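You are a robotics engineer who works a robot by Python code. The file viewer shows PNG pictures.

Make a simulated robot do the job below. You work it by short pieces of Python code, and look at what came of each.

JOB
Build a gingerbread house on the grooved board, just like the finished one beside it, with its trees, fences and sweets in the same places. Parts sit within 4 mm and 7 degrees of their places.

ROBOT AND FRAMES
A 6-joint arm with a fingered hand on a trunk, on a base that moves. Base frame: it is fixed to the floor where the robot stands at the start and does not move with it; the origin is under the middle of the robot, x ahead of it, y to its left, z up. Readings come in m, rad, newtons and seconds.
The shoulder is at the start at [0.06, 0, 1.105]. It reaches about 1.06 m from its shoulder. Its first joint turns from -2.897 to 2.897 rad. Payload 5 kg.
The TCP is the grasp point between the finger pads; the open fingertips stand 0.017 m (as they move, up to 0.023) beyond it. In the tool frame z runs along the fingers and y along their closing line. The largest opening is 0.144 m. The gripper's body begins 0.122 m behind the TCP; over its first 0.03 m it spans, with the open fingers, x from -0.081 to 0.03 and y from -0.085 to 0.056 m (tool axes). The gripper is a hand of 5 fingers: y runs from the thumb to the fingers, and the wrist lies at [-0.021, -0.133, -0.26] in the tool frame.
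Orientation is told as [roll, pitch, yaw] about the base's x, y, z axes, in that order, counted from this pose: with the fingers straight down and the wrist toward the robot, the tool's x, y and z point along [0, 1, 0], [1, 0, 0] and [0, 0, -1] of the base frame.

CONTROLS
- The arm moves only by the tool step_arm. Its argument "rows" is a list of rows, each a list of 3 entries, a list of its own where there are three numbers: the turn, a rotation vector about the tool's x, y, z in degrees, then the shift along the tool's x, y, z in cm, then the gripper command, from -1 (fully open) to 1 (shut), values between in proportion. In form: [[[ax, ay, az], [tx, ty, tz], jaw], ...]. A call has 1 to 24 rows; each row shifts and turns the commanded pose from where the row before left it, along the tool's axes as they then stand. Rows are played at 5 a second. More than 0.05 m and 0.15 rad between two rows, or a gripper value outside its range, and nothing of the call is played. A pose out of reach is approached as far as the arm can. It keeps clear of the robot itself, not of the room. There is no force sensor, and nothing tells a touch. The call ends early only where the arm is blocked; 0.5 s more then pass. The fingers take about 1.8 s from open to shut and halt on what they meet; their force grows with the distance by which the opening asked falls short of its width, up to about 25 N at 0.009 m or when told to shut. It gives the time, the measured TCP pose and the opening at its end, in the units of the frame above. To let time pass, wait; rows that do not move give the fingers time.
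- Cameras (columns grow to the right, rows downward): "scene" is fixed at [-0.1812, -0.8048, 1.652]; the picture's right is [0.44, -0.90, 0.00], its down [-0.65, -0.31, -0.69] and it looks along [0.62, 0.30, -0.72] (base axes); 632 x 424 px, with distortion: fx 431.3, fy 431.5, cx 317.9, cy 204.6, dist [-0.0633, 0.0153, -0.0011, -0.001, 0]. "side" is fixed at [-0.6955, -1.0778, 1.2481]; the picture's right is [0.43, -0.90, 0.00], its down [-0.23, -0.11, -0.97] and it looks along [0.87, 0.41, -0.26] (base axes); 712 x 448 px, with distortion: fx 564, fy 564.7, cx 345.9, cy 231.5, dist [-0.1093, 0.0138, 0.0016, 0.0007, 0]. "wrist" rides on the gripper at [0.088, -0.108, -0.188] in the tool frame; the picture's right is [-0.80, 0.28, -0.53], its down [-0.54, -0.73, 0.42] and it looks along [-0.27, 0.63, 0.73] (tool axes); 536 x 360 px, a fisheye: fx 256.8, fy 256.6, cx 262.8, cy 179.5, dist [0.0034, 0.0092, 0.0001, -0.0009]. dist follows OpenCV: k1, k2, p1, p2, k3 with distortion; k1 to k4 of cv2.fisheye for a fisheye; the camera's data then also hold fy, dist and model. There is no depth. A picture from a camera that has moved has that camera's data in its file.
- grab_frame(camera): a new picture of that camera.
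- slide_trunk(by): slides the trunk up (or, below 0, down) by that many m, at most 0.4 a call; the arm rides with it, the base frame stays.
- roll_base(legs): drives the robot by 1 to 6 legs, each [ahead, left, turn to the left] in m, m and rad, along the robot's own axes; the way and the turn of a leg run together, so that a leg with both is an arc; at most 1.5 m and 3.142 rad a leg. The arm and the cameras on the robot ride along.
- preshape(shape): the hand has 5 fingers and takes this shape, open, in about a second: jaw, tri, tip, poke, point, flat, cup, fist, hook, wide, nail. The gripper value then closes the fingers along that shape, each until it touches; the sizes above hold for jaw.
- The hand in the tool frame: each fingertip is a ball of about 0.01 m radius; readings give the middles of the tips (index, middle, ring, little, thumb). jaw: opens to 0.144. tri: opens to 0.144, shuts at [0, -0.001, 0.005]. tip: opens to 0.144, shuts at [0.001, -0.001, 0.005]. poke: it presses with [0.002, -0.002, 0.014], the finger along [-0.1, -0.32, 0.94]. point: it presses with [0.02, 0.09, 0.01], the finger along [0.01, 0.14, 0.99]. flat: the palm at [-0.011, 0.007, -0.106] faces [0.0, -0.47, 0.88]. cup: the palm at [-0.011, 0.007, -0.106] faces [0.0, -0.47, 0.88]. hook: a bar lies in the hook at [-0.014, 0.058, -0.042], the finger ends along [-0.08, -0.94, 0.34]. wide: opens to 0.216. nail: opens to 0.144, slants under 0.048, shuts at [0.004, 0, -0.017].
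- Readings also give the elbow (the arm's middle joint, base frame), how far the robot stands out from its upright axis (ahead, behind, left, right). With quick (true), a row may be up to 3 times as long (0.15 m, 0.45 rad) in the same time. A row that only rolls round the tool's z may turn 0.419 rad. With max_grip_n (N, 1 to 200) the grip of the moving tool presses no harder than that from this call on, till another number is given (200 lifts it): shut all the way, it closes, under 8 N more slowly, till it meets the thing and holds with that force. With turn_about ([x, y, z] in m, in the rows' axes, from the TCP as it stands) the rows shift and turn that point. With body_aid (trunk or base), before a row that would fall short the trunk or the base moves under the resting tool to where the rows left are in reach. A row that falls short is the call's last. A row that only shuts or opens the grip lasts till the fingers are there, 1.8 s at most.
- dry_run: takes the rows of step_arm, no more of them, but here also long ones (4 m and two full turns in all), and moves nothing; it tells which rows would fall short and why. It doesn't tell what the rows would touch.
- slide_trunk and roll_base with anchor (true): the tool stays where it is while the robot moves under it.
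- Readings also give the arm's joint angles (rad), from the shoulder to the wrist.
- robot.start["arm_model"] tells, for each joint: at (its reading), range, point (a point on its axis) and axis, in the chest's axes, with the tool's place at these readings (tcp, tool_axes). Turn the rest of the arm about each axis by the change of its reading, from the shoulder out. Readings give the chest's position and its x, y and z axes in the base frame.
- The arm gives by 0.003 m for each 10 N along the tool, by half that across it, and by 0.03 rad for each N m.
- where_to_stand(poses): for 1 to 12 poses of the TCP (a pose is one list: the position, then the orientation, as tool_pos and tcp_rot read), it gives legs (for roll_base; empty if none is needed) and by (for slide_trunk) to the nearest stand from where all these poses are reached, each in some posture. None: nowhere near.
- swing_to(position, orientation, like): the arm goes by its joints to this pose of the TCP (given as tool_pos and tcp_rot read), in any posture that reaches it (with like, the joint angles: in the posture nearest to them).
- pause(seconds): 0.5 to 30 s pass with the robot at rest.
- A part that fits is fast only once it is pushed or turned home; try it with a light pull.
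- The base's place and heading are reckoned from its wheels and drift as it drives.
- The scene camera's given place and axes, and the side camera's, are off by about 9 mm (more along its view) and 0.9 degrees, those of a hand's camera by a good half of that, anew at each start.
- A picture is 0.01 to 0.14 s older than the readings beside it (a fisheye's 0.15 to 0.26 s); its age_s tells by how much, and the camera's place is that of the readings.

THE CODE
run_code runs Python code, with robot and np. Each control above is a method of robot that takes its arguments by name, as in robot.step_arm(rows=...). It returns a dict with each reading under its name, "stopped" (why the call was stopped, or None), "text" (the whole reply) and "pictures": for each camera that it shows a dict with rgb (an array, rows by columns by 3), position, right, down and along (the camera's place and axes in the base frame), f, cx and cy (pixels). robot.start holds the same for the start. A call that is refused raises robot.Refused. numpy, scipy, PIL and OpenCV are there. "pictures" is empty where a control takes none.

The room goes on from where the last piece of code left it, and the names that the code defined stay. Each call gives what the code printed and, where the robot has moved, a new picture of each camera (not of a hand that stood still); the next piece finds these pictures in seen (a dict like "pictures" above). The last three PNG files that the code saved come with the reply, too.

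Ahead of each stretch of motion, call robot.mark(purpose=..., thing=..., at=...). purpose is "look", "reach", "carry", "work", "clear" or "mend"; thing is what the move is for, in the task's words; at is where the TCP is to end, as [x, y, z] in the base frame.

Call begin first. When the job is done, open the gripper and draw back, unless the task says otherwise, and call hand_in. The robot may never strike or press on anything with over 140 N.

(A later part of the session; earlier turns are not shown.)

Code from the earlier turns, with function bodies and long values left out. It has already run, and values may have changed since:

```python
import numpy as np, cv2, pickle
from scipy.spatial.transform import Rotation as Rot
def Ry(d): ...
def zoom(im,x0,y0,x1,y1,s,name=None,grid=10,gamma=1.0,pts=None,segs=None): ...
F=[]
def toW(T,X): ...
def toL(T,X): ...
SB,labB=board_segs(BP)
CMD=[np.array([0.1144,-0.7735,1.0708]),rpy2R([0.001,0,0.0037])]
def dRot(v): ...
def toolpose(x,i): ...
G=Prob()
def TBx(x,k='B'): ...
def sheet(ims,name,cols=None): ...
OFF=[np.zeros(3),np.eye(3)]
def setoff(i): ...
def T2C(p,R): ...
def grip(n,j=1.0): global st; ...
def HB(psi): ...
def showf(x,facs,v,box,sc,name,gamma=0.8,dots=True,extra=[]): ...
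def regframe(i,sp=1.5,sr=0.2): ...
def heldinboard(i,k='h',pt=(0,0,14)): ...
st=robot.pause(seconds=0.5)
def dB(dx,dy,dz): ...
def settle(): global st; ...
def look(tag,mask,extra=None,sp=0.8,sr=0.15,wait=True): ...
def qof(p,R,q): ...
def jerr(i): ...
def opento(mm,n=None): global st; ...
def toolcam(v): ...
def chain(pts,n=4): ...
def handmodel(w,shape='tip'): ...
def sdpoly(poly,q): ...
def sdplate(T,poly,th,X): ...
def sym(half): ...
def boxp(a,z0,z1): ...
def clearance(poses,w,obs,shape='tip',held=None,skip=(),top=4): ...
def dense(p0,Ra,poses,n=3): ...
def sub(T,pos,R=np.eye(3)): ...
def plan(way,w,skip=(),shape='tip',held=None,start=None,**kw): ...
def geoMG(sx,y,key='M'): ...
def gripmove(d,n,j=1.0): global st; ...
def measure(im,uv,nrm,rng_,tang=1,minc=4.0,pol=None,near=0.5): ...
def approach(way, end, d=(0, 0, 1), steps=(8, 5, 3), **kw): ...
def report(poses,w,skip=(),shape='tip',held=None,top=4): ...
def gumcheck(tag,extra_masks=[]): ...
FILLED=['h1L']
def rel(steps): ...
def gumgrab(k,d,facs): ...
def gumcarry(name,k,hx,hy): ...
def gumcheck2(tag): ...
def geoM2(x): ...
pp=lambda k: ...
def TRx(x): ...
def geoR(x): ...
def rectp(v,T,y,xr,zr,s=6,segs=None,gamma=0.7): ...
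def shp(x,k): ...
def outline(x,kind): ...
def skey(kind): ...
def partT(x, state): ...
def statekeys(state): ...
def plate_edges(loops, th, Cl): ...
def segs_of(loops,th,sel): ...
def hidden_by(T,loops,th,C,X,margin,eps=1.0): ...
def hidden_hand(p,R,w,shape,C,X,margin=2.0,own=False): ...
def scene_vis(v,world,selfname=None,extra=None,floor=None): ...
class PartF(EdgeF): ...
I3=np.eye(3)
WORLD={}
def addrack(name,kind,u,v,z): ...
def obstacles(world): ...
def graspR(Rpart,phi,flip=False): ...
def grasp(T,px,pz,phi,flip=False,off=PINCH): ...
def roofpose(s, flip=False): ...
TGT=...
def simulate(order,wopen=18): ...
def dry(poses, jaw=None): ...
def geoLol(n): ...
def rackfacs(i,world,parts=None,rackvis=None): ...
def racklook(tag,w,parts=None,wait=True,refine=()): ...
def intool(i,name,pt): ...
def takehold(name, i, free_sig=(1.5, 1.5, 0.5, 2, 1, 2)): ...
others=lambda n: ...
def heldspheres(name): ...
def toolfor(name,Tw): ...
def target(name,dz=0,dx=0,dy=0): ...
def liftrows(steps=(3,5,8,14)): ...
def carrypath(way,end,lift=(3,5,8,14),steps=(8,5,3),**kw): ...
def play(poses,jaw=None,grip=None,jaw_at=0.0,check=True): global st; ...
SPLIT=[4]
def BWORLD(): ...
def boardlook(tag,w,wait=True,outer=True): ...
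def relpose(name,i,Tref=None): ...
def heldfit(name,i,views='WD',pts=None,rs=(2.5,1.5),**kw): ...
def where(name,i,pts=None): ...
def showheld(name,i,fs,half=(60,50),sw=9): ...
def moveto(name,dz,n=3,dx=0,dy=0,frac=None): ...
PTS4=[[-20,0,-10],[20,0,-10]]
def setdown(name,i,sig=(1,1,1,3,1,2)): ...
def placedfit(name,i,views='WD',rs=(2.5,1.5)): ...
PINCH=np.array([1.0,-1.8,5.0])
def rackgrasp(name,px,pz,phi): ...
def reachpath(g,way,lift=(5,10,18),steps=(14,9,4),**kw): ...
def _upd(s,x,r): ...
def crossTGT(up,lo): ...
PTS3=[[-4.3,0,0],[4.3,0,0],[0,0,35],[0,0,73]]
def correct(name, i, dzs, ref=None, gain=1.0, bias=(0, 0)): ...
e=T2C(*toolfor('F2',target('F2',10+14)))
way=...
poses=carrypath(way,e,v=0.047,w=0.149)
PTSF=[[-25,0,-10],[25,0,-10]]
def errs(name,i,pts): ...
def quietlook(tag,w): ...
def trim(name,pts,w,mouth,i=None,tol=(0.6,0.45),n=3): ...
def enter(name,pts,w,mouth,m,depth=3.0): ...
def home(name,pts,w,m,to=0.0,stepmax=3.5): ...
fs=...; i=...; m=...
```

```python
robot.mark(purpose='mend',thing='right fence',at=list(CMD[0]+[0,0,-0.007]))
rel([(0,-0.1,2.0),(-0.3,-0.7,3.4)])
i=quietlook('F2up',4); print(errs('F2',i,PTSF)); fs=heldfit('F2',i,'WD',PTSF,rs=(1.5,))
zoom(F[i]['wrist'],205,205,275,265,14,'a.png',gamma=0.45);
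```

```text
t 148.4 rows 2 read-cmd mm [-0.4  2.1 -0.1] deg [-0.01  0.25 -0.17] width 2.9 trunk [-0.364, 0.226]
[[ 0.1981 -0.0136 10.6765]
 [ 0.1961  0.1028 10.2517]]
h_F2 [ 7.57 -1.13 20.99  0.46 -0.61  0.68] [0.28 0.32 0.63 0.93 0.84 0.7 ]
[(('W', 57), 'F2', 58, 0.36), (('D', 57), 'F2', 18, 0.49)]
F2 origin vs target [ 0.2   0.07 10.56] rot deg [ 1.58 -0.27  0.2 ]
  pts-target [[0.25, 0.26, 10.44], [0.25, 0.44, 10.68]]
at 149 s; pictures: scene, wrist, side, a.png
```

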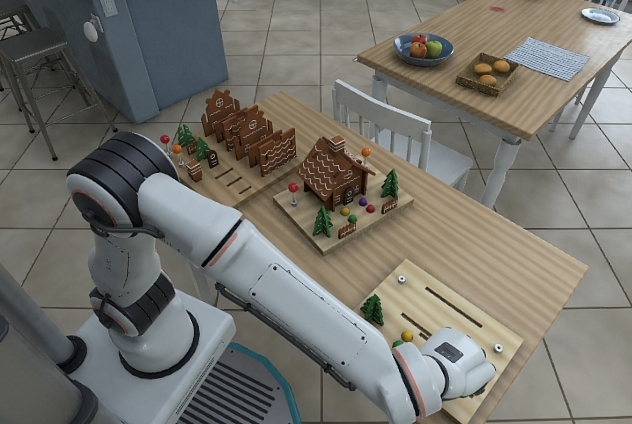

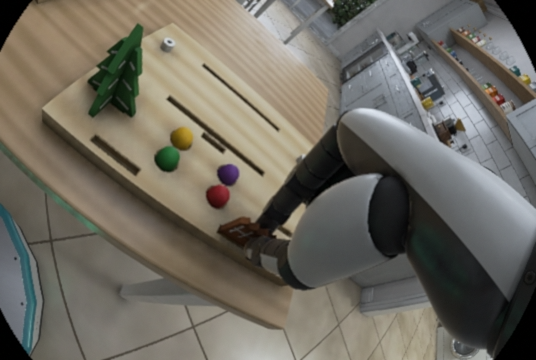

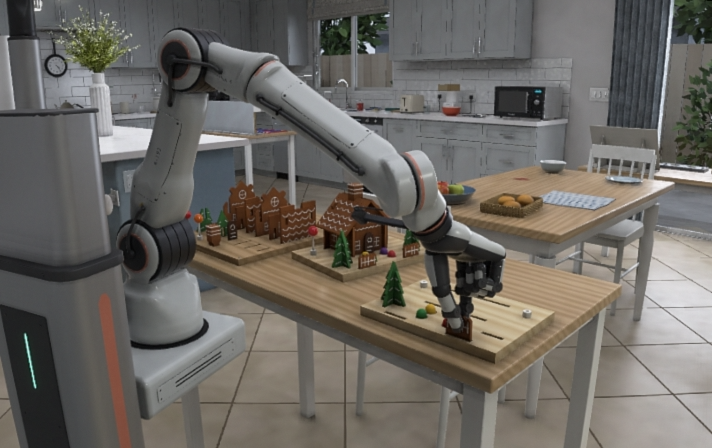

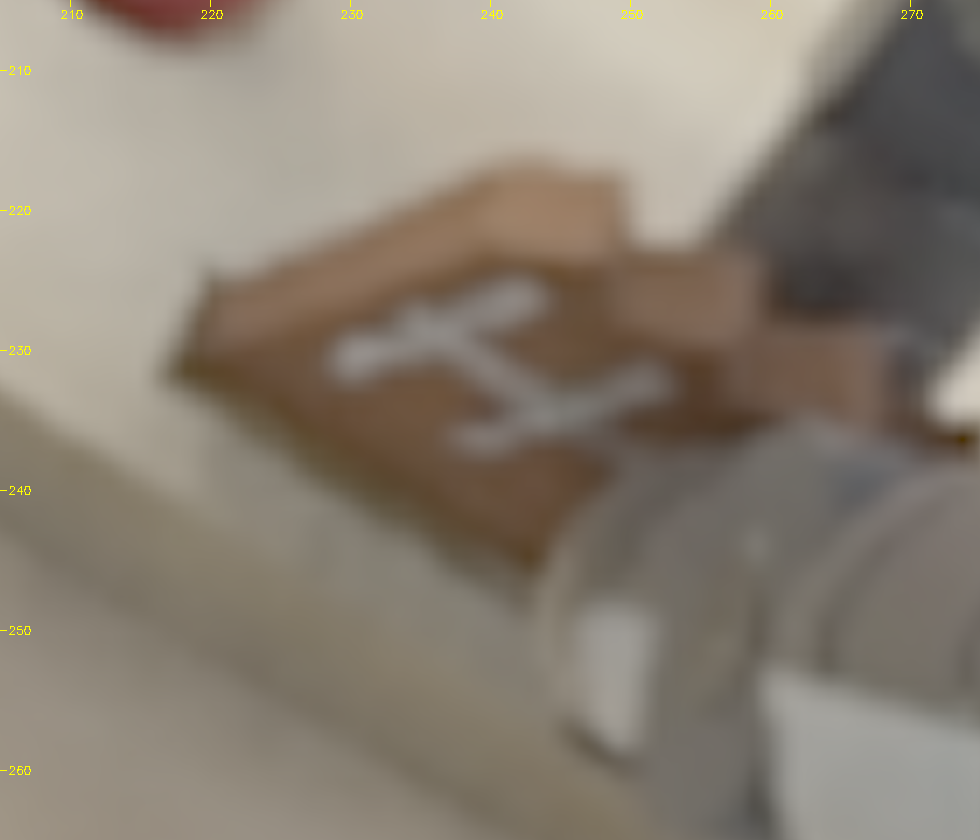

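```python
import inspect
names=['play','mkpath','approach','carrypath','reachpath','rackgrasp','report','dry','rel','grip','gripmove','opento','settle','shot','racklook','intool','others','takehold','toolfor','target','crossTGT','boardlook','quietlook','heldfit','where','errs','showheld','moveto','correct','trim','enter','home','setdown','placedfit']
for k,v in TGT.items(): print(k,np.round(v[0],1),np.round(np.degrees(Rot.from_matrix(v[1]).as_rotvec()),1))
for k,v in WORLD.items(): print(k,v[0],v[1][0],v[1][1],np.round(G.x[v[1][1]],1))
print(PTS4,PTS3,PTSF,FILLED,set(labB.tolist()),OFF,CMD, PINCH)
print({k:np.round(v,1) for k,v in G.x.items() if not k.startswith('w') and k not in [w[1][1] for w in WORLD.values()]})
print(st['joint angles'],st['tool_pos'])
```

```text
0] [0. 0. 0.]
G1 [  0 -10   0] [0. 0. 0.]
W1 [-53  35   0] [  0.   0. -90.]
W2 [53 35  0] [  0.   0. -90.]
R1 [-79.9  35.   59.3] [-35.2  35.2 -84.9]
R2 [79.9 35.  59.3] [ 35.2 -35.2 -84.9]
T4 treeLo board b_T4 [-111.5  -60.2    0.    -0.1   -0.    -0. ]
F2 fence tool h_F2 [ 7.6 -1.1 21.   0.5 -0.6  0.7]
T3 treeUp board b_T3 [-111.7  -60.5    0.4   -0.5    0.2   -0.4]
door door rack r_door [ 97.3 168.7   0.4  -0.3  -0.    0.1]
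T2 treeUp rack r_T2 [ 97.5 217.4  -9.1  -0.2   0.2   0.1]
F1 fence rack r_F1 [ 97.3 264.6  -0.1   0.1   0.    0. ]
T1 treeLo rack r_T1 [ 97.3 312.    1.   -0.1  -0.1   0.1]
R2 roof rack r_R2 [229.8  34.7  -8.9  -0.2   0.   -0.2]
W2 wall rack r_W2 [231.3  89.9  -9.7  -0.3   0.1   0.1]
G2 gable rack r_G2 [229.8 143.2  -0.2  -0.1   0.1  -0. ]
R1 roof rack r_R1 [232.  198.4 -10.9   0.2   0.1   0.3]
W1 wall rack r_W1 [231.  251.5 -10.   -1.2   0.   -0. ]
G1 gable rack r_G1 [228.6 302.9   0.7   0.1  -0.    0.2]
lolR ([array([[  8., -62.],
       [  8., -50.],
       [  3., -50.],
       [  3., -12.],
       [ 12.,  -6.],
       [ 12.,   6.],
       [  5.,  12.],
       [ -5.,  12.],
       [-12.,   6.],
       [-12.,  -6.],
       [ -3., -12.],
       [ -3., -50.],
       [ -8., -50.],
       [ -8., -62.]])], 18) rack r_lolR [ 30.  299.5  61.8   0.    0.    0. ]
lolO ([array([[  8., -62.],
       [  8., -50.],
       [  3., -50.],
       [  3., -12.],
       [ 12.,  -6.],
       [ 12.,   6.],
       [  5.,  12.],
       [ -5.,  12.],
       [-12.,   6.],
       [-12.,  -6.],
       [ -3., -12.],
       [ -3., -50.],
       [ -8., -50.],
       [ -8., -62.]])], 18) rack r_lolO [ 29.9 234.3  62.    0.    0.    0. ]
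chim ([array([[-16.,   0.],
       [ 16.,   0.],
       [ 16.,  55.],
       [-16.,  55.]])], 32) rack r_chim [ 30. 160.   0.   0.   0.   0.]
mhouse ([array([[ 70.,   0.],
       [ 70.,  55.],
       [ 82.,  62.],
       [ 45., 122.],
       [  0., 146.],
       [-45., 122.],
       [-82.,  62.],
       [-70.,  55.],
       [-70.,   0.]])], 130) model m_house [ 0. 35.  0.  0.  0.  0.]
mlol ([array([[  8., -62.],
       [  8., -50.],
       [  3., -50.],
       [  3., -12.],
       [ 12.,  -6.],
       [ 12.,   6.],
       [  5.,  12.],
       [ -5.,  12.],
       [-12.,   6.],
       [-12.,  -6.],
       [ -3., -12.],
       [ -3., -50.],
       [ -8., -50.],
       [ -8., -62.]])], 18) model m_lol [-120.   55.   66.    0.    0.    0.]
gYel ([array([[ 11.,   0.],
       [ 10.,   8.],
       [  6.,  14.],
       [  0.,  16.],
       [ -6.,  14.],
       [-10.,   8.],
       [-11.,   0.]])], 20) board b_gYel [-30. -46.   0.   0.   0.   0.]
gGrn ([array([[ 11.,   0.],
       [ 10.,   8.],
       [  6.,  14.],
       [  0.,  16.],
       [ -6.,  14.],
       [-10.,   8.],
       [-11.,   0.]])], 20) board b_gGrn [-30. -76.   0.   0.   0.   0.]
gPur ([array([[ 11.,   0.],
       [ 10.,   8.],
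       [  6.,  14.],
       [  0.,  16.],
       [ -6.,  14.],
       [-10.,   8.],
       [-11.,   0.]])], 20) board b_gPur [ 30. -46.   0.   0.   0.   0.]
gRed ([array([[ 11.,   0.],
       [ 10.,   8.],
       [  6.,  14.],
       [  0.,  16.],
       [ -6.,  14.],
       [-10.,   8.],
       [-11.,   0.]])], 20) board b_gRed [ 30. -76.   0.   0.   0.   0.]
[[-20, 0, -10], [20, 0, -10]] [[-4.3, 0, 0], [4.3, 0, 0], [0, 0, 35], [0, 0, 73]] [[-25, 0, -10], [25, 0, -10]] ['h1L', 'h2L', 'h1R', 'h2R', 'tL'] {'fR', 'fL', 'gb', 'tL', 'h2R', 'h2L', 'out', 'tR', 'door', 'gf', 'h1R', 'h1L'} [array([0.    , 0.0014, 0.0011]), array([[ 1.    ,  0.0002,  0.0064],
       [-0.0002,  1.    , -0.0002],
       [-0.0064,  0.0002,  1.    ]])] [array([ 0.1943, -0.8683,  0.8522]), array([[ 0.3306,  0.9438,  0.0063],
       [ 0.9348, -0.3265, -0.1398],
       [-0.1298,  0.0521, -0.9902]])] [ 1.  -1.8  5. ]
{'S': array([ 16.7,   1.8, -14.4,   0.1,   0.1,   0.1]), 'D': array([3.4, 0.3, 2.7, 0.3, 0.3, 0.4]), 'HE': array([-1.9,  3.9,  3.7, -0. ,  0.4, -0.4]), 'B': array([ 316.3, -827.8,  820.9,  -18. ]), 'bd': array([ 150.1,  115. ,   79.9,   -9.9,   71. ,    4.3,  -20.9,   16. ,   30. ,  -46. ,  -76. ,   12. ,  112.1,  -59.9,   21. ,   70. , -104. ,   26. ,  120. ,
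         55. ,    7.9,   12. ,   20. ]), 'M': array([ 592.1, -506.3,   62. ]), 'T': array([ 420.9,  988.4, -851.2,  259.3,  801.6,  -19.1]), 'gd': array([10.8, 12.3, 12.3, 10.5]), 'gYel': array([ 502.7, -761.4]), 'gGrn': array([ 600.5, -698.2]), 'gRed': array([ 786.2, -615.8]), 'gPur': array([ 779.4, -672.1]), 'p_lolR': array([529.2,  27. , 882.4]), 'p_lolO': array([509.1, -34.2, 882.4]), 'p_rFL': array([509.6,  69.2, 820.1]), 'p_rFR': array([ 403.8, -243.8,  816.7]), 'p_tabFL': array([474.9, 111.6, 799.5]), 'p_T2tip': array([564.7, -73.2, 898.3]), 'p_T3tip': array([ 533.2, -163.5,  898.5]), 'p_roof2TR': array([ 691.9, -310.1,  919.9]), 'p_roof2BL': array([ 569.5, -270. ,  821.1]), 'p_roof2TL': array([ 573.7, -267.5,  918.7]), 'p_G1tip': array([716.5, -35.8, 956.9]), 'p_G1win': array([717.2, -37.1, 912.3]), 'p_G2win': array([ 665.4, -189.7,  911.5]), 'p_G2BL': array([ 596.2, -168.8,  823.7]), 'p_G1BL': array([644.3, -20.9, 827.3]), 'p_W2BL': array([ 586. , -221.7,  823.9]), 'p_W1BL': array([638.8, -70.6, 824.2]), 'p_W2TR': array([ 707.4, -258.5,  886.7]), 'p_W2TL': array([ 593.3, -218.3,  886.7]), 'p_T4BL': array([ 475.2, -244.4,  821.3]), 'p_T3BL': array([ 507.3, -154.6,  819. ]), 'p_chim': array([ 484.1, -105.5,  873.8]), 'p_mlolR': array([ 510.5, -402.7,  885.9]), 'p_mBL': array([ 513.9, -335.2,  820. ]), 'p_mFL': array([ 406.1, -536.2,  819.7]), 'p_mFR': array([ 668.9, -677.7,  820.5]), 'p_mTL': array([ 466.2, -505.9,  908.8]), 'p_mTR': array([ 661. , -612.3,  909.5]), 'p_mchim': array([ 607.6, -476.4,  992.6]), 'p_mEaveBL': array([ 560.7, -382.7,  886.9]), 'p_mEaveFR': array([ 648.3, -570.8,  884.1]), 'p_mRidgeF': array([ 574.9, -531.9,  962.7]), 'p_mRidgeB': array([ 630.9, -419.3,  962.5]), 'p_mPur': array([ 595.1, -561.1,  827.7]), 'ti36': array([ 0.4, 27.9,  5.1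,  9.6]), 'th36': array([  1.7, -30.6,   3.6,  10.9]), 'h': array([ 1. , -2.6,  5.7, -0.4,  0.5,  0. ]), 'K': array([0., 0., 0., 0.]), 'hd': array([8.6]), 'RK': array([ 402.8, -245.6,  819.5,  -19.2]), 'rd': array([322.1, 335.3,  18.7]), 's_tree': array([31.2, 19.1, 26. , 24.6, 13.6, 47.9, 18.6, 87. , 67.1,  4.1, 35.3, 20. , 10. , 35.6]), 's_fence': array([24.9, 25.3, 31.1, 10. ]), 's_door': array([14.8, 38.8, 55. , 10. ]), 's_gable': array([ 69.8, 135.2,  51.9,   4.3,  38.7,  32.1,  51.2,  34.6,  48.7,  14.6,  10. ,   1. ]), 's_wall': array([62.4, 76.8, 44.9,  3.9, 38.6]), 's_roof': array([ 63.7, 110.4,  13.7,  14.4,  45.5,   4. ,  31.4,  50.7]), 'th': array([7.]), 'r_T4': array([97.7, 25.5,  0.5,  1. ,  0.3,  1.1]), 'r_F2': array([98.3, 75. ,  0.4, -1.3, -0. ,  0.4]), 'r_T3': array([ 98.4, 122.5,  -9.6,  -2.2,   0.3,   1.9]), 't_T4': array([-112.,  -60.,    0.,    0.,    0.,    0.]), 't_T3': array([-112.,  -60.,    0.,    0.,    0.,    0.]), 't_F2': array([  70., -104.,    0.,    0.,    0.,    0.]), 't_T1': array([112., -60.,   0.,   0.,   0.,   0.]), 't_T2': array([112., -60.,   0.,   0.,   0.,   0.]), 't_door': array([  0., -21.,   0.,   0.,   0.,   0.]), 't_F1': array([ -70., -104.,    0.,    0.,    0.,    0.]), 't_G2': array([ 0., 80.,  0.,  0.,  0.,  0.]), 't_G1': array([  0., -10.,   0.,   0.,   0.,   0.]), 't_W1': array([-53.,  35.,   0.,   0.,   0.,   0.]), 't_W2': array([53., 35.,  0.,  0.,  0.,  0.]), 't_R1': array([-79.9,  35. ,  59.3,   0. ,   0. ,   0. ]), 't_R2': array([79.9, 35. , 59.3,  0. ,  0. ,  0. ]), 'lol': array([12.6,  2. , 62.5]), 'm_mTlo': array([112. , -60.1,  -0. ,  -0. ,  -0. ,   0.1]), 'm_mTup': array([112. , -59.9,   0. ,  -0. ,  -0. ,   0. ]), 'm_mFR': array([  70. , -104. ,    0. ,    0.1,    0. ,   -0. ]), 'm_mFL': array([ -70., -104.,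   -0.,    0.,    0.,    0.]), 'm_mdoor': array([ -0.1, -21. ,   0. ,  -0. ,  -0. ,   0. ]), 'h_T4': array([ 5.4, -4.1, 53.8, -3.9,  0.5,  2.9]), 'h_T3': array([ 6.6, -4.1, 78.3, -1.8, -0.2,  0.3])}
[1.583, 0.25, 0.0, 1.873, 0.599, 0.993, -2.086] [0.1938, -0.8661, 0.8521]
at 149 s; pictures: none, as the robot has not moved
```

```python
i=len(F)-1
E=errs('F2',i,PTSF); print(i,E)
m=E.mean(0)+np.array([0.05,0.2,0])
robot.mark(purpose='carry',thing='right fence',at=list(toolfor('F2',target('F2',0))[0]))
i,m=enter('F2',PTSF,4,10,m)
print(m)
```

```text
57 [[ 0.2517  0.2613 10.4417]
 [ 0.2509  0.4361 10.6786]]
t 149.7 rows 3 read-cmd mm [-0.4  2.6  0.9] deg [ 0.01  0.31 -0.17] width 2.8 trunk [-0.364, 0.226]
 entered [[-0.3, -0.44, 8.27], [-0.3, -0.32, 8.51]]
[-0.2979 -0.3791  8.3935]
at 150 s; pictures: scene, wrist, side
```

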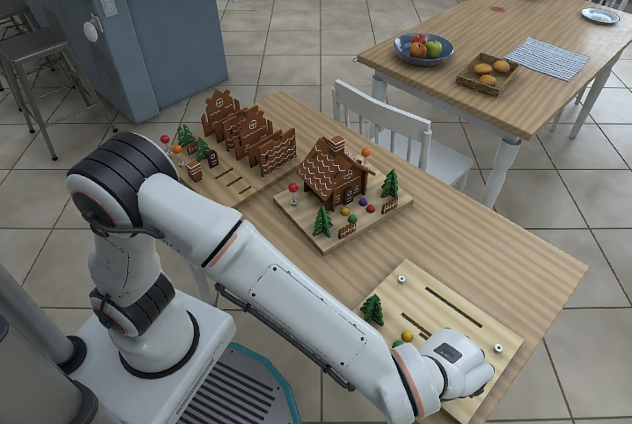

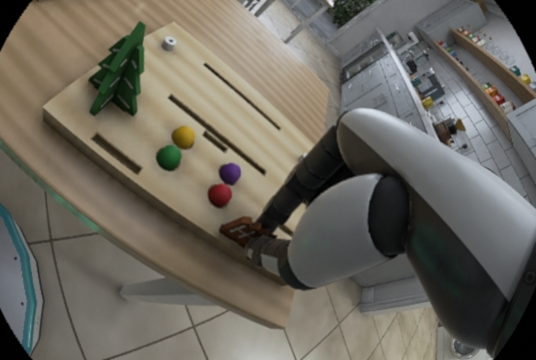

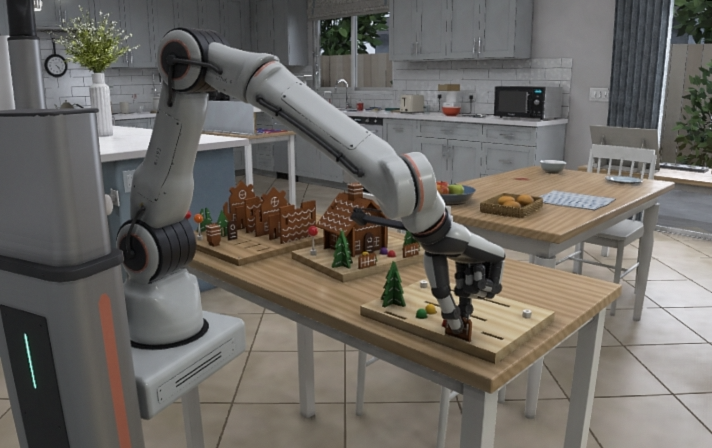

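```python
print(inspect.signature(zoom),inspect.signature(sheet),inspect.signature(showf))
from PIL import Image
ims=[]
for k in (i-3,i-2,i-1,i):
    im=F[k]['wrist']['rgb'] if 'wrist' in F[k] else None
    print(k,F[k].keys() if k==i else '',F[k].get('tag'), np.round(errs('F2',k,PTSF).mean(0),2))
```

```text
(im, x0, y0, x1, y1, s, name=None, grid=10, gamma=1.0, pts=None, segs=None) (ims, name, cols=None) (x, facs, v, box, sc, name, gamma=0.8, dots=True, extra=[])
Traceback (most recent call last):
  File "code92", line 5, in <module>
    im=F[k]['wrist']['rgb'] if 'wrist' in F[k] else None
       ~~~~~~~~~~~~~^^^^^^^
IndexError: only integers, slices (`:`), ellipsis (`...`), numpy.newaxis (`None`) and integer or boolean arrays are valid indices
at 150 s; pictures: none, as the robot has not moved
```

```python
ims=[]
for k in (i-3,i-2,i-1,i):
    print(k,F[k]['tag'], np.round(errs('F2',k,PTSF).mean(0),2), np.round((F[k]['p']-F[k]['cmd'][0])*1e3,1))
    ims.append(zoom(F[k]['wrist'],205,195,295,270,6,gamma=0.6))
sheet(ims,'a.png',2)
ims=[]
for k in (i-1,i):
    ims.append(zoom(F[k]['side'],432,300,492,350,9,gamma=0.6))
sheet(ims,'b.png',2)
```

```text
55 F2trim [ 0.61  1.21 10.77] [-0.4  3.  -0.3]
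56 F2enter [ 0.45  1.11 10.22] [-0.3  2.8  3.7]
57 F2up [ 0.25  0.35 10.56] [-0.5  2.2 -0.1]
58 F2enter [-0.3  -0.38  8.39] [-0.4  2.6  0.9]
at 150 s; pictures: a.png, b.png
```

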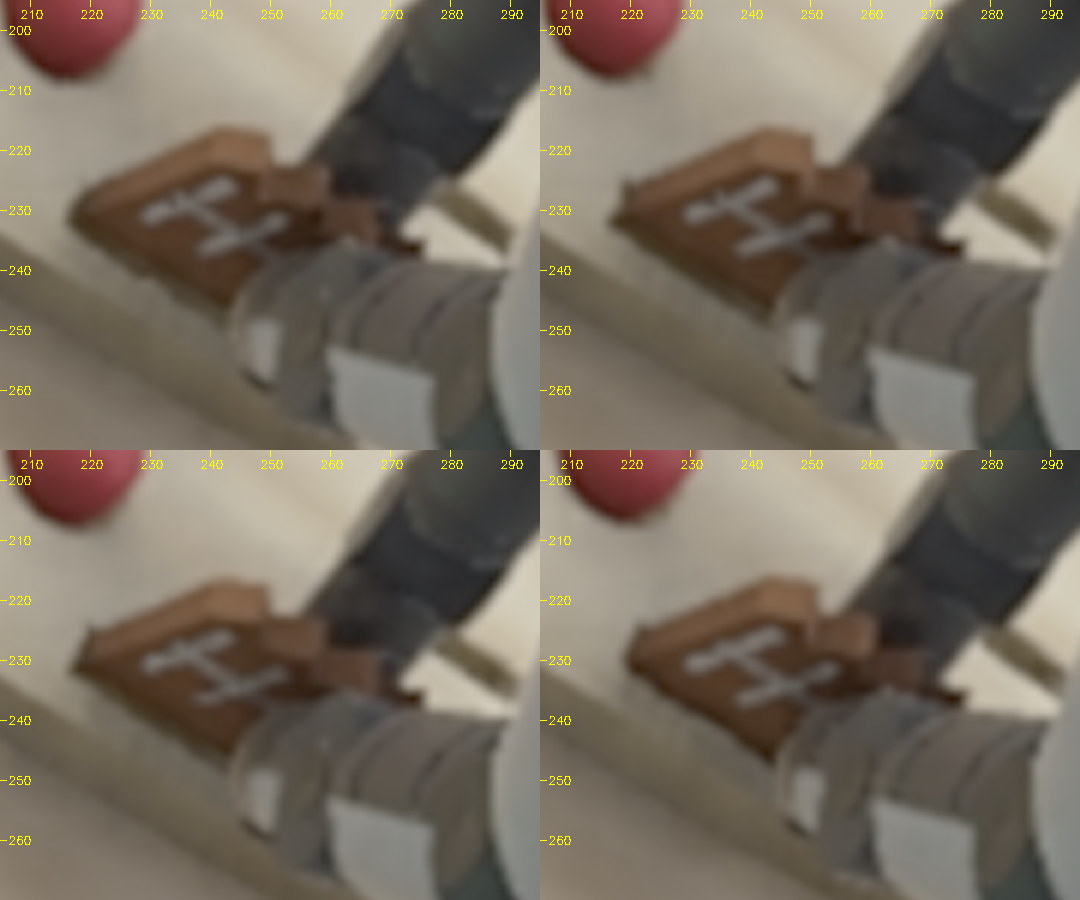

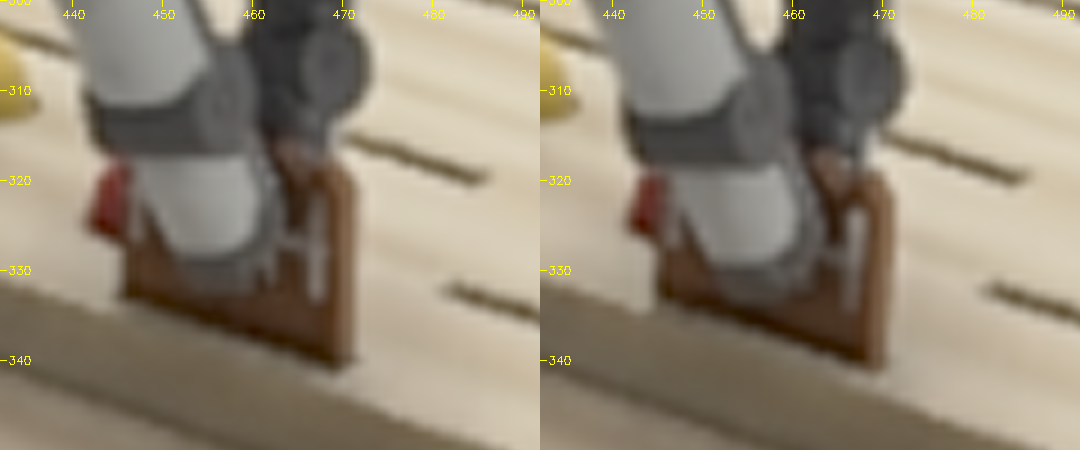

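```python
i,m=home('F2',PTSF,4,m)
fs=heldfit('F2',i,'WD',PTSF) if False else None
zoom(F[i]['wrist'],195,185,305,275,8,'a.png',gamma=0.6)
```

```text
t 151.2 rows 4 read-cmd mm [-1.7  0.2  3.9] deg [-0.33  0.36 -0.25] width 3.8 trunk [-0.364, 0.226]
 home [[2.54, 0.03, 2.41], [2.54, 0.08, 2.82]]
at 152 s; pictures: scene, wrist, side, a.png
```

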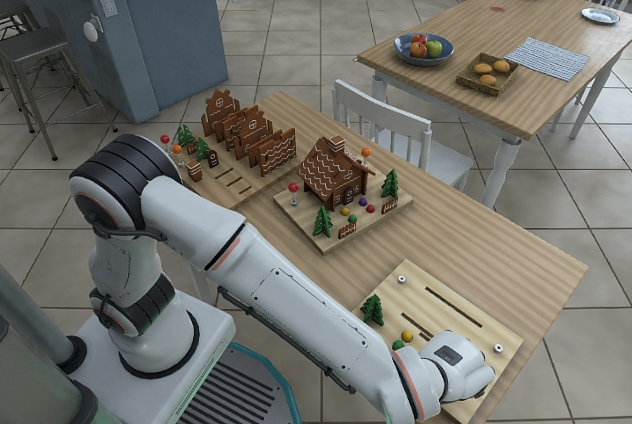

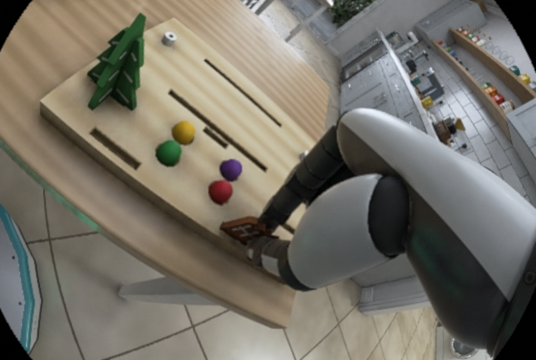

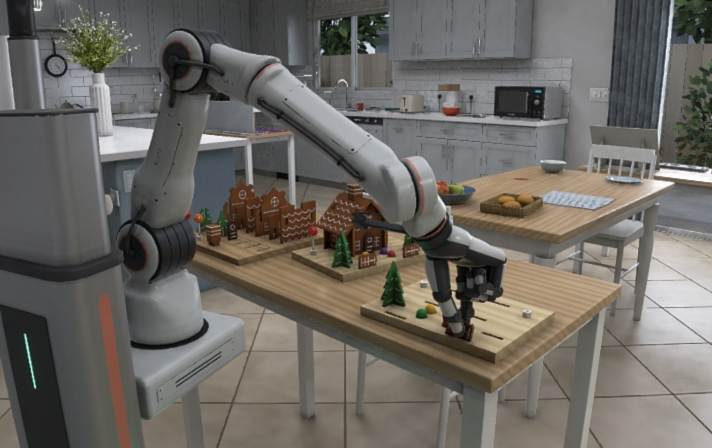

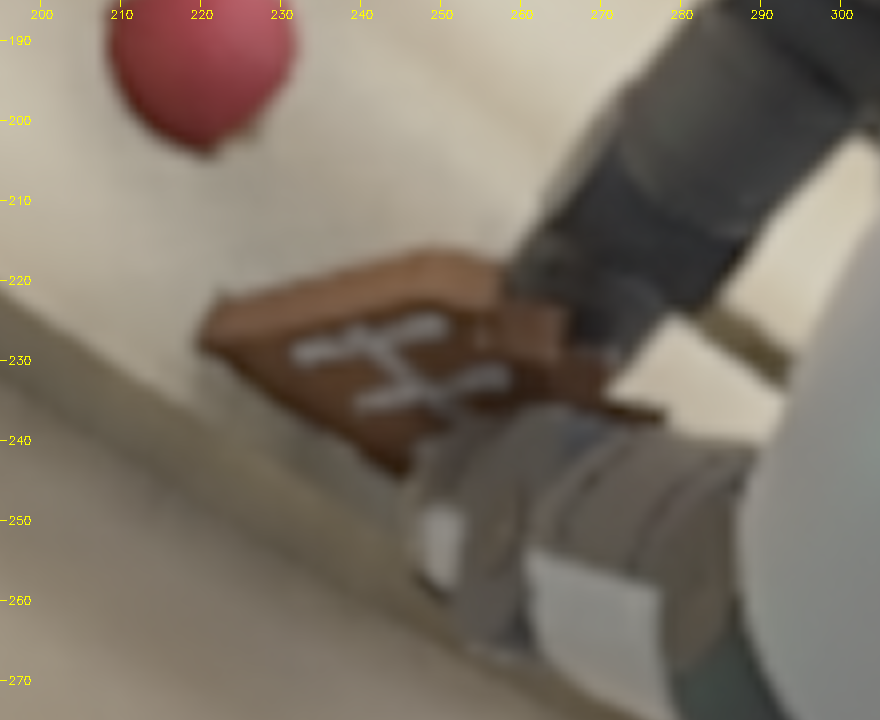

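```python
v0=G.x['h_F2'].copy(); G.pr['h_F2']=(v0.copy(),np.array([3,1.5,3,3,15,3.]))
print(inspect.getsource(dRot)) 
ims=[]
for k in (i-2,i-1,i):
    ims.append(zoom(F[k]['side'],432,300,492,350,8,gamma=0.6))
for k in (i-2,i-1,i):
    ims.append(zoom(F[k]['wrist'],210,205,290,272,6,gamma=0.6))
sheet(ims,'b.png',3)
```

```text
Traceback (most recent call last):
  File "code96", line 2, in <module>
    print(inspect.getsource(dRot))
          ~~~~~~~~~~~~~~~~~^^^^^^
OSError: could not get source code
at 152 s; pictures: none, as the robot has not moved
```

```python
ims=[]
for k in (i-2,i-1,i):
    ims.append(zoom(F[k]['side'],432,300,492,350,8,gamma=0.6))
for k in (i-2,i-1,i):
    ims.append(zoom(F[k]['wrist'],210,205,290,272,6,gamma=0.6))
sheet(ims,'b.png',3)
G.x['h_F2'][4]=-10
fs=heldfit('F2',i,'WDS',PTSF,rs=(4,3,2,1.5)); showheld('F2',i,[f for f in fs if f.v[0]=='W'])
```

```text
h_F2 [10.15 -0.29 22.16  1.47  7.28  3.16] [0.65 0.5  1.39 1.72 1.92 0.84]
[(('W', 59), 'F2', 39, 0.47), (('D', 59), 'F2', 12, 0.39)]
F2 origin vs target [0.08 0.73 1.14] rot deg [2.73 7.39 2.63]
  pts-target [[-0.98, -0.05, 4.42], [-1.45, 2.39, -1.95]]
at 152 s; pictures: b.png, a.png
```

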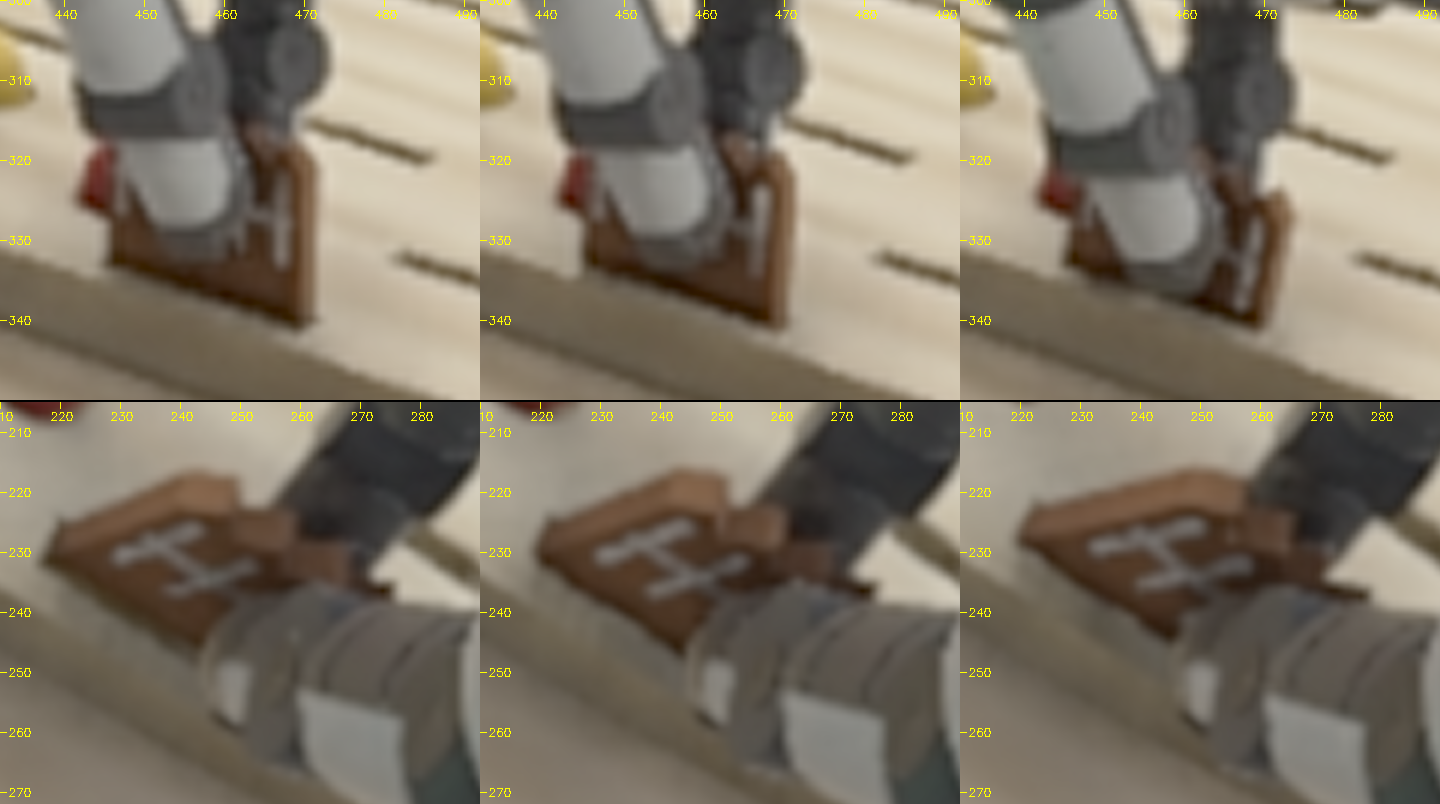

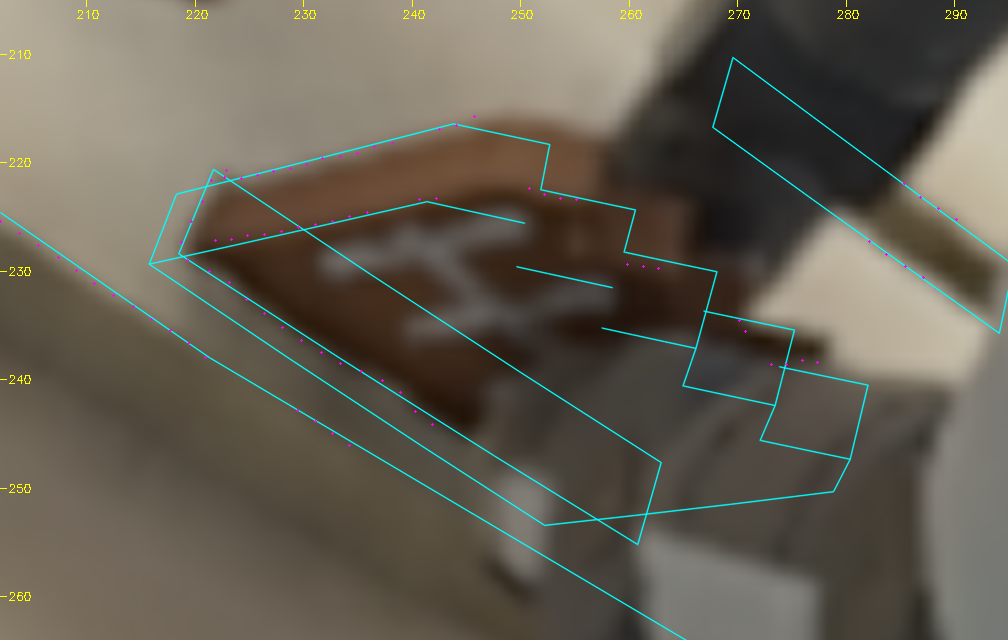

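```python
def setheld(name,i,Tw):
    kind,state=WORLD[name]; p,R=toolpose(G.x,i)
    G.x[state[1]][:3]=R.T@(Tw[0]-p)*1e3
    M=state[2].T@R.T@Tw[1]
    from scipy.optimize import least_squares
    r=least_squares(lambda a:Rot.from_matrix(dRot(a).T@M).as_rotvec(),np.zeros(3)); G.x[state[1]][3:]=r.x
for ang in (10,13):
    Rr=Rot.from_euler('y',ang,degrees=True).as_matrix()
    org=np.array([-25.5,0,0])-Rr@np.array([-25,0,-10.])
    setheld('F2',i,sub(target('F2'),org,Rr)); G.pr['h_F2']=(G.x['h_F2'].copy(),np.array([2,1,2,2,4,1.]))
    where('F2',i,PTSF)
    fs=heldfit('F2',i,'WD',PTSF,rs=(2,1.5,1.2))
showheld('F2',i,fs)
```

```text
F2 origin vs target [ 0.86 -0.    5.51] rot deg [-0. 10. -0.]
  pts-target [[-0.5, -0.0, 10.0], [-1.26, -0.0, 1.32]]
h_F2 [ 8.7  -1.15 18.16 -0.99  8.98  0.91] [0.32 0.31 0.53 0.88 0.85 0.57]
[(('W', 59), 'F2', 69, 0.41), (('D', 59), 'F2', 13, 0.15)]
F2 origin vs target [ 0.95 -0.35  5.26] rot deg [0.27 9.13 0.4 ]
  pts-target [[-0.31, -0.49, 9.35], [-0.95, -0.13, 1.42]]
F2 origin vs target [ 1.11 -0.    4.12] rot deg [ 0. 13. -0.]
  pts-target [[-0.5, 0.0, 10.0], [-1.78, 0.0, -1.25]]
h_F2 [ 8.78 -1.17 18.39 -1.24  9.3   0.89] [0.31 0.31 0.53 0.88 0.85 0.57]
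[(('W', 59), 'F2', 68, 0.41), (('D', 59), 'F2', 13, 0.15)]
F2 origin vs target [ 0.91 -0.35  5.02] rot deg [0.03 9.44 0.39]
  pts-target [[-0.39, -0.52, 9.25], [-1.07, -0.19, 1.05]]
at 152 s; pictures: a.png, b.png
```

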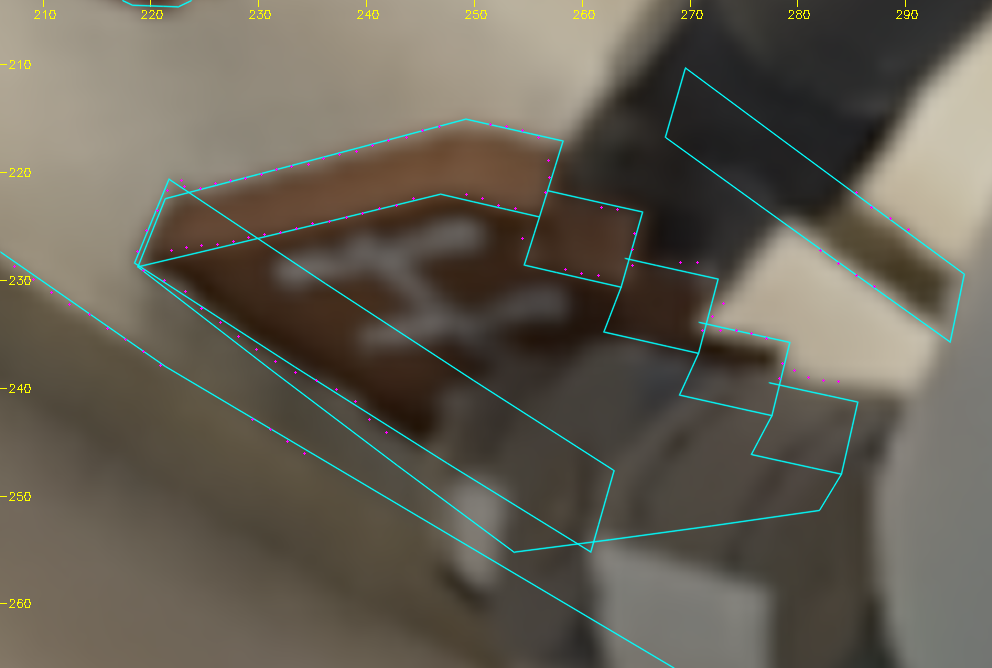

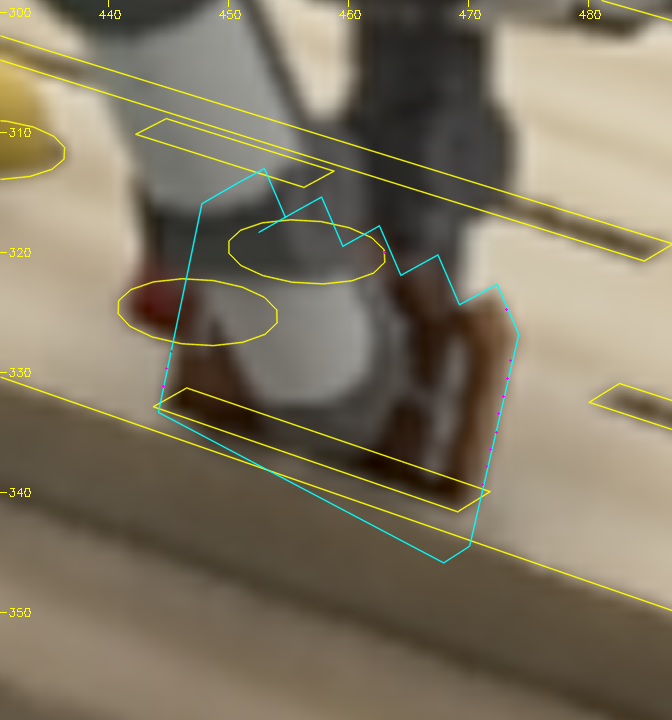

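```python
setoff(57); print(OFF[0])
def fpose(name,ang,xL,yL,zL,a=25,yaw=0):
    Rr=Rot.from_euler('yz',[ang,yaw],degrees=True).as_matrix()
    org=np.array([xL,yL,zL-10.])-Rr@np.array([-a,0,-10.])
    return sub(target(name),org,Rr)
ps=[T2C(*toolfor('F2',fpose('F2',*a))) for a in [(9.2,-25.3,-0.3,10.3),(7,-25.0,0.0,11.2),(5,-24.8,0.2,11.2)]]
for p,R in ps: print(np.round(TBx(G.x)[1].T@(p-CMD[0])*1e3,2),np.round(np.degrees(TBx(G.x)[1].T@Rot.from_matrix(R@CMD[1].T).as_rotvec()),2))
OBS=obstacles(WORLD); report(ps,4,skip=('F2',))
```

```text
true-cmd [0.   1.4  1.13] [ 0.01  0.37 -0.01]
[0.     0.0014 0.0011]
[ 2.2  -0.18  5.21] [ 0.04 -0.44 -0.52]
[1.5  0.12 7.33] [ 0.05 -2.64 -0.54]
[0.76 0.32 8.41] [ 0.06 -4.64 -0.55]
3 rows err 0.0 smin 0.096 step 0.04 q [ 1.57  0.22  0.    1.93  0.69  0.89 -2.15] [(4.3, 'board', 'thumb', 0), (23.8, 'table', 'thumb', 0), (28.3, 'gRed', 'index', 0), (38.2, 'gPur', 'index', 0)]
at 152 s; pictures: none, as the robot has not moved
```

```python
robot.mark(purpose='mend',thing='right fence',at=list(ps[-1][0]))
play(ps)
i=quietlook('F2roll',4)
G.pr['h_F2']=(G.x['h_F2'].copy(),np.array([1.5,1,1,2,3,1.]))
fs=heldfit('F2',i,'WD',PTSF,rs=(2,1.5,1.2)); showheld('F2',i,fs)
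```

```text
t 152.8 rows 3 read-cmd mm [-0.4  3.  -1.1] deg [-0.27  0.03 -0.11] width 3.8 trunk [-0.364, 0.226]
h_F2 [ 8.86 -1.44 18.84 -1.57  6.35  0.99] [0.31 0.31 0.52 0.92 1.05 0.58]
[(('W', 60), 'F2', 56, 0.41), (('D', 60), 'F2', 15, 0.19)]
F2 origin vs target [ 0.7  -0.76  7.59] rot deg [-0.08  2.07  0.02]
  pts-target [[0.36, -0.78, 8.5], [0.33, -0.76, 6.7]]
at 153 s; pictures: scene, wrist, side, a.png, b.png
```

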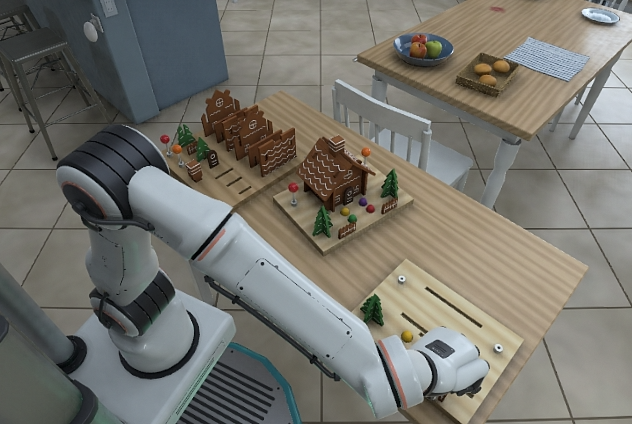

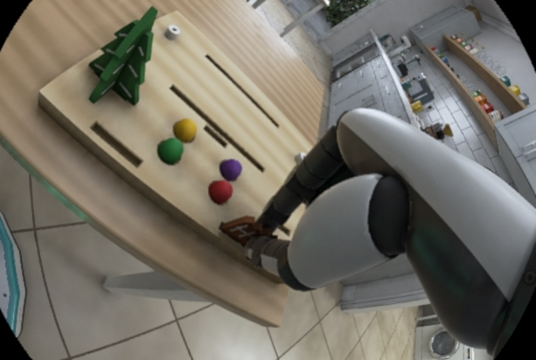

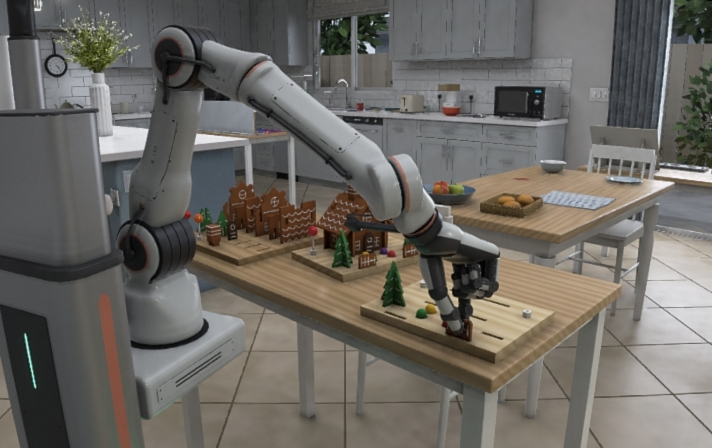

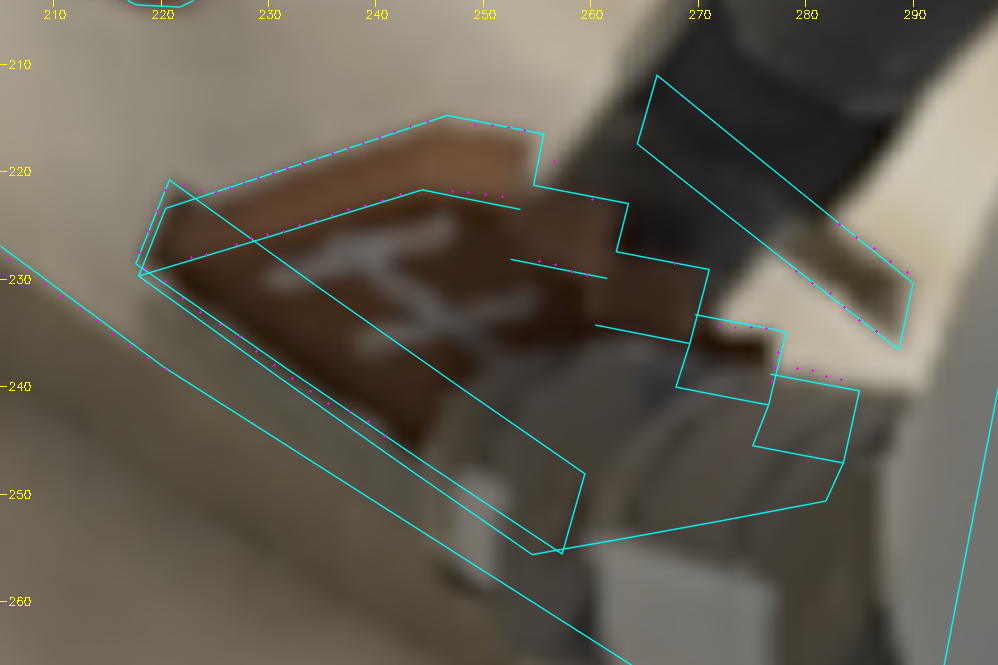

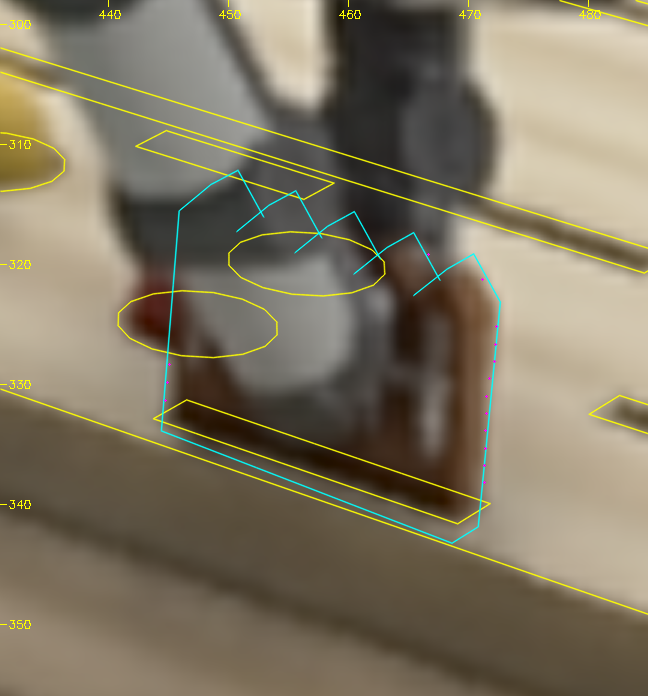

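```python
ps=[T2C(*toolfor('F2',fpose('F2',*a))) for a in [(1,-24.8,-0.3,7.2),(0,-24.9,-0.2,5.3),(0,-24.9,-0.2,4.0)]]
for p,R in ps: print(np.round(TBx(G.x)[1].T@(p-CMD[0])*1e3,2),np.round(np.degrees(TBx(G.x)[1].T@Rot.from_matrix(R@CMD[1].T).as_rotvec()),2))
robot.mark(purpose='carry',thing='right fence',at=list(toolfor('F2',target('F2',0))[0]))
play(ps)
i=quietlook('F2half',4)
G.pr['h_F2']=(G.x['h_F2'].copy(),np.array([1.5,1,1,2,3,1.]))
fs=heldfit('F2',i,'WD',PTSF,rs=(2,1.5,1.2)); showheld('F2',i,fs)
```

```text
[-0.71  0.43 -0.75] [ 0.08 -1.07 -0.02]
[-1.34  0.53 -2.14] [ 0.08 -2.07 -0.02]
[-1.34  0.53 -3.44] [ 0.08 -2.07 -0.02]
t 154.3 rows 3 read-cmd mm [0.9 3.7 0.1] deg [ 0.27 -0.03 -0.23] width 3.8 trunk [-0.364, 0.226]
h_F2 [ 8.79 -1.58 19.06 -2.07  5.29  0.82] [0.35 0.35 0.52 1.   1.03 0.6 ]
[(('W', 61), 'F2', 51, 0.38), (('D', 61), 'F2', 14, 0.36)]
F2 origin vs target [-0.54 -0.33  3.94] rot deg [-0.61 -0.73 -0.24]
  pts-target [[-0.41, -0.34, 3.62], [-0.41, -0.54, 4.26]]
at 155 s; pictures: scene, wrist, side, a.png, b.png
```

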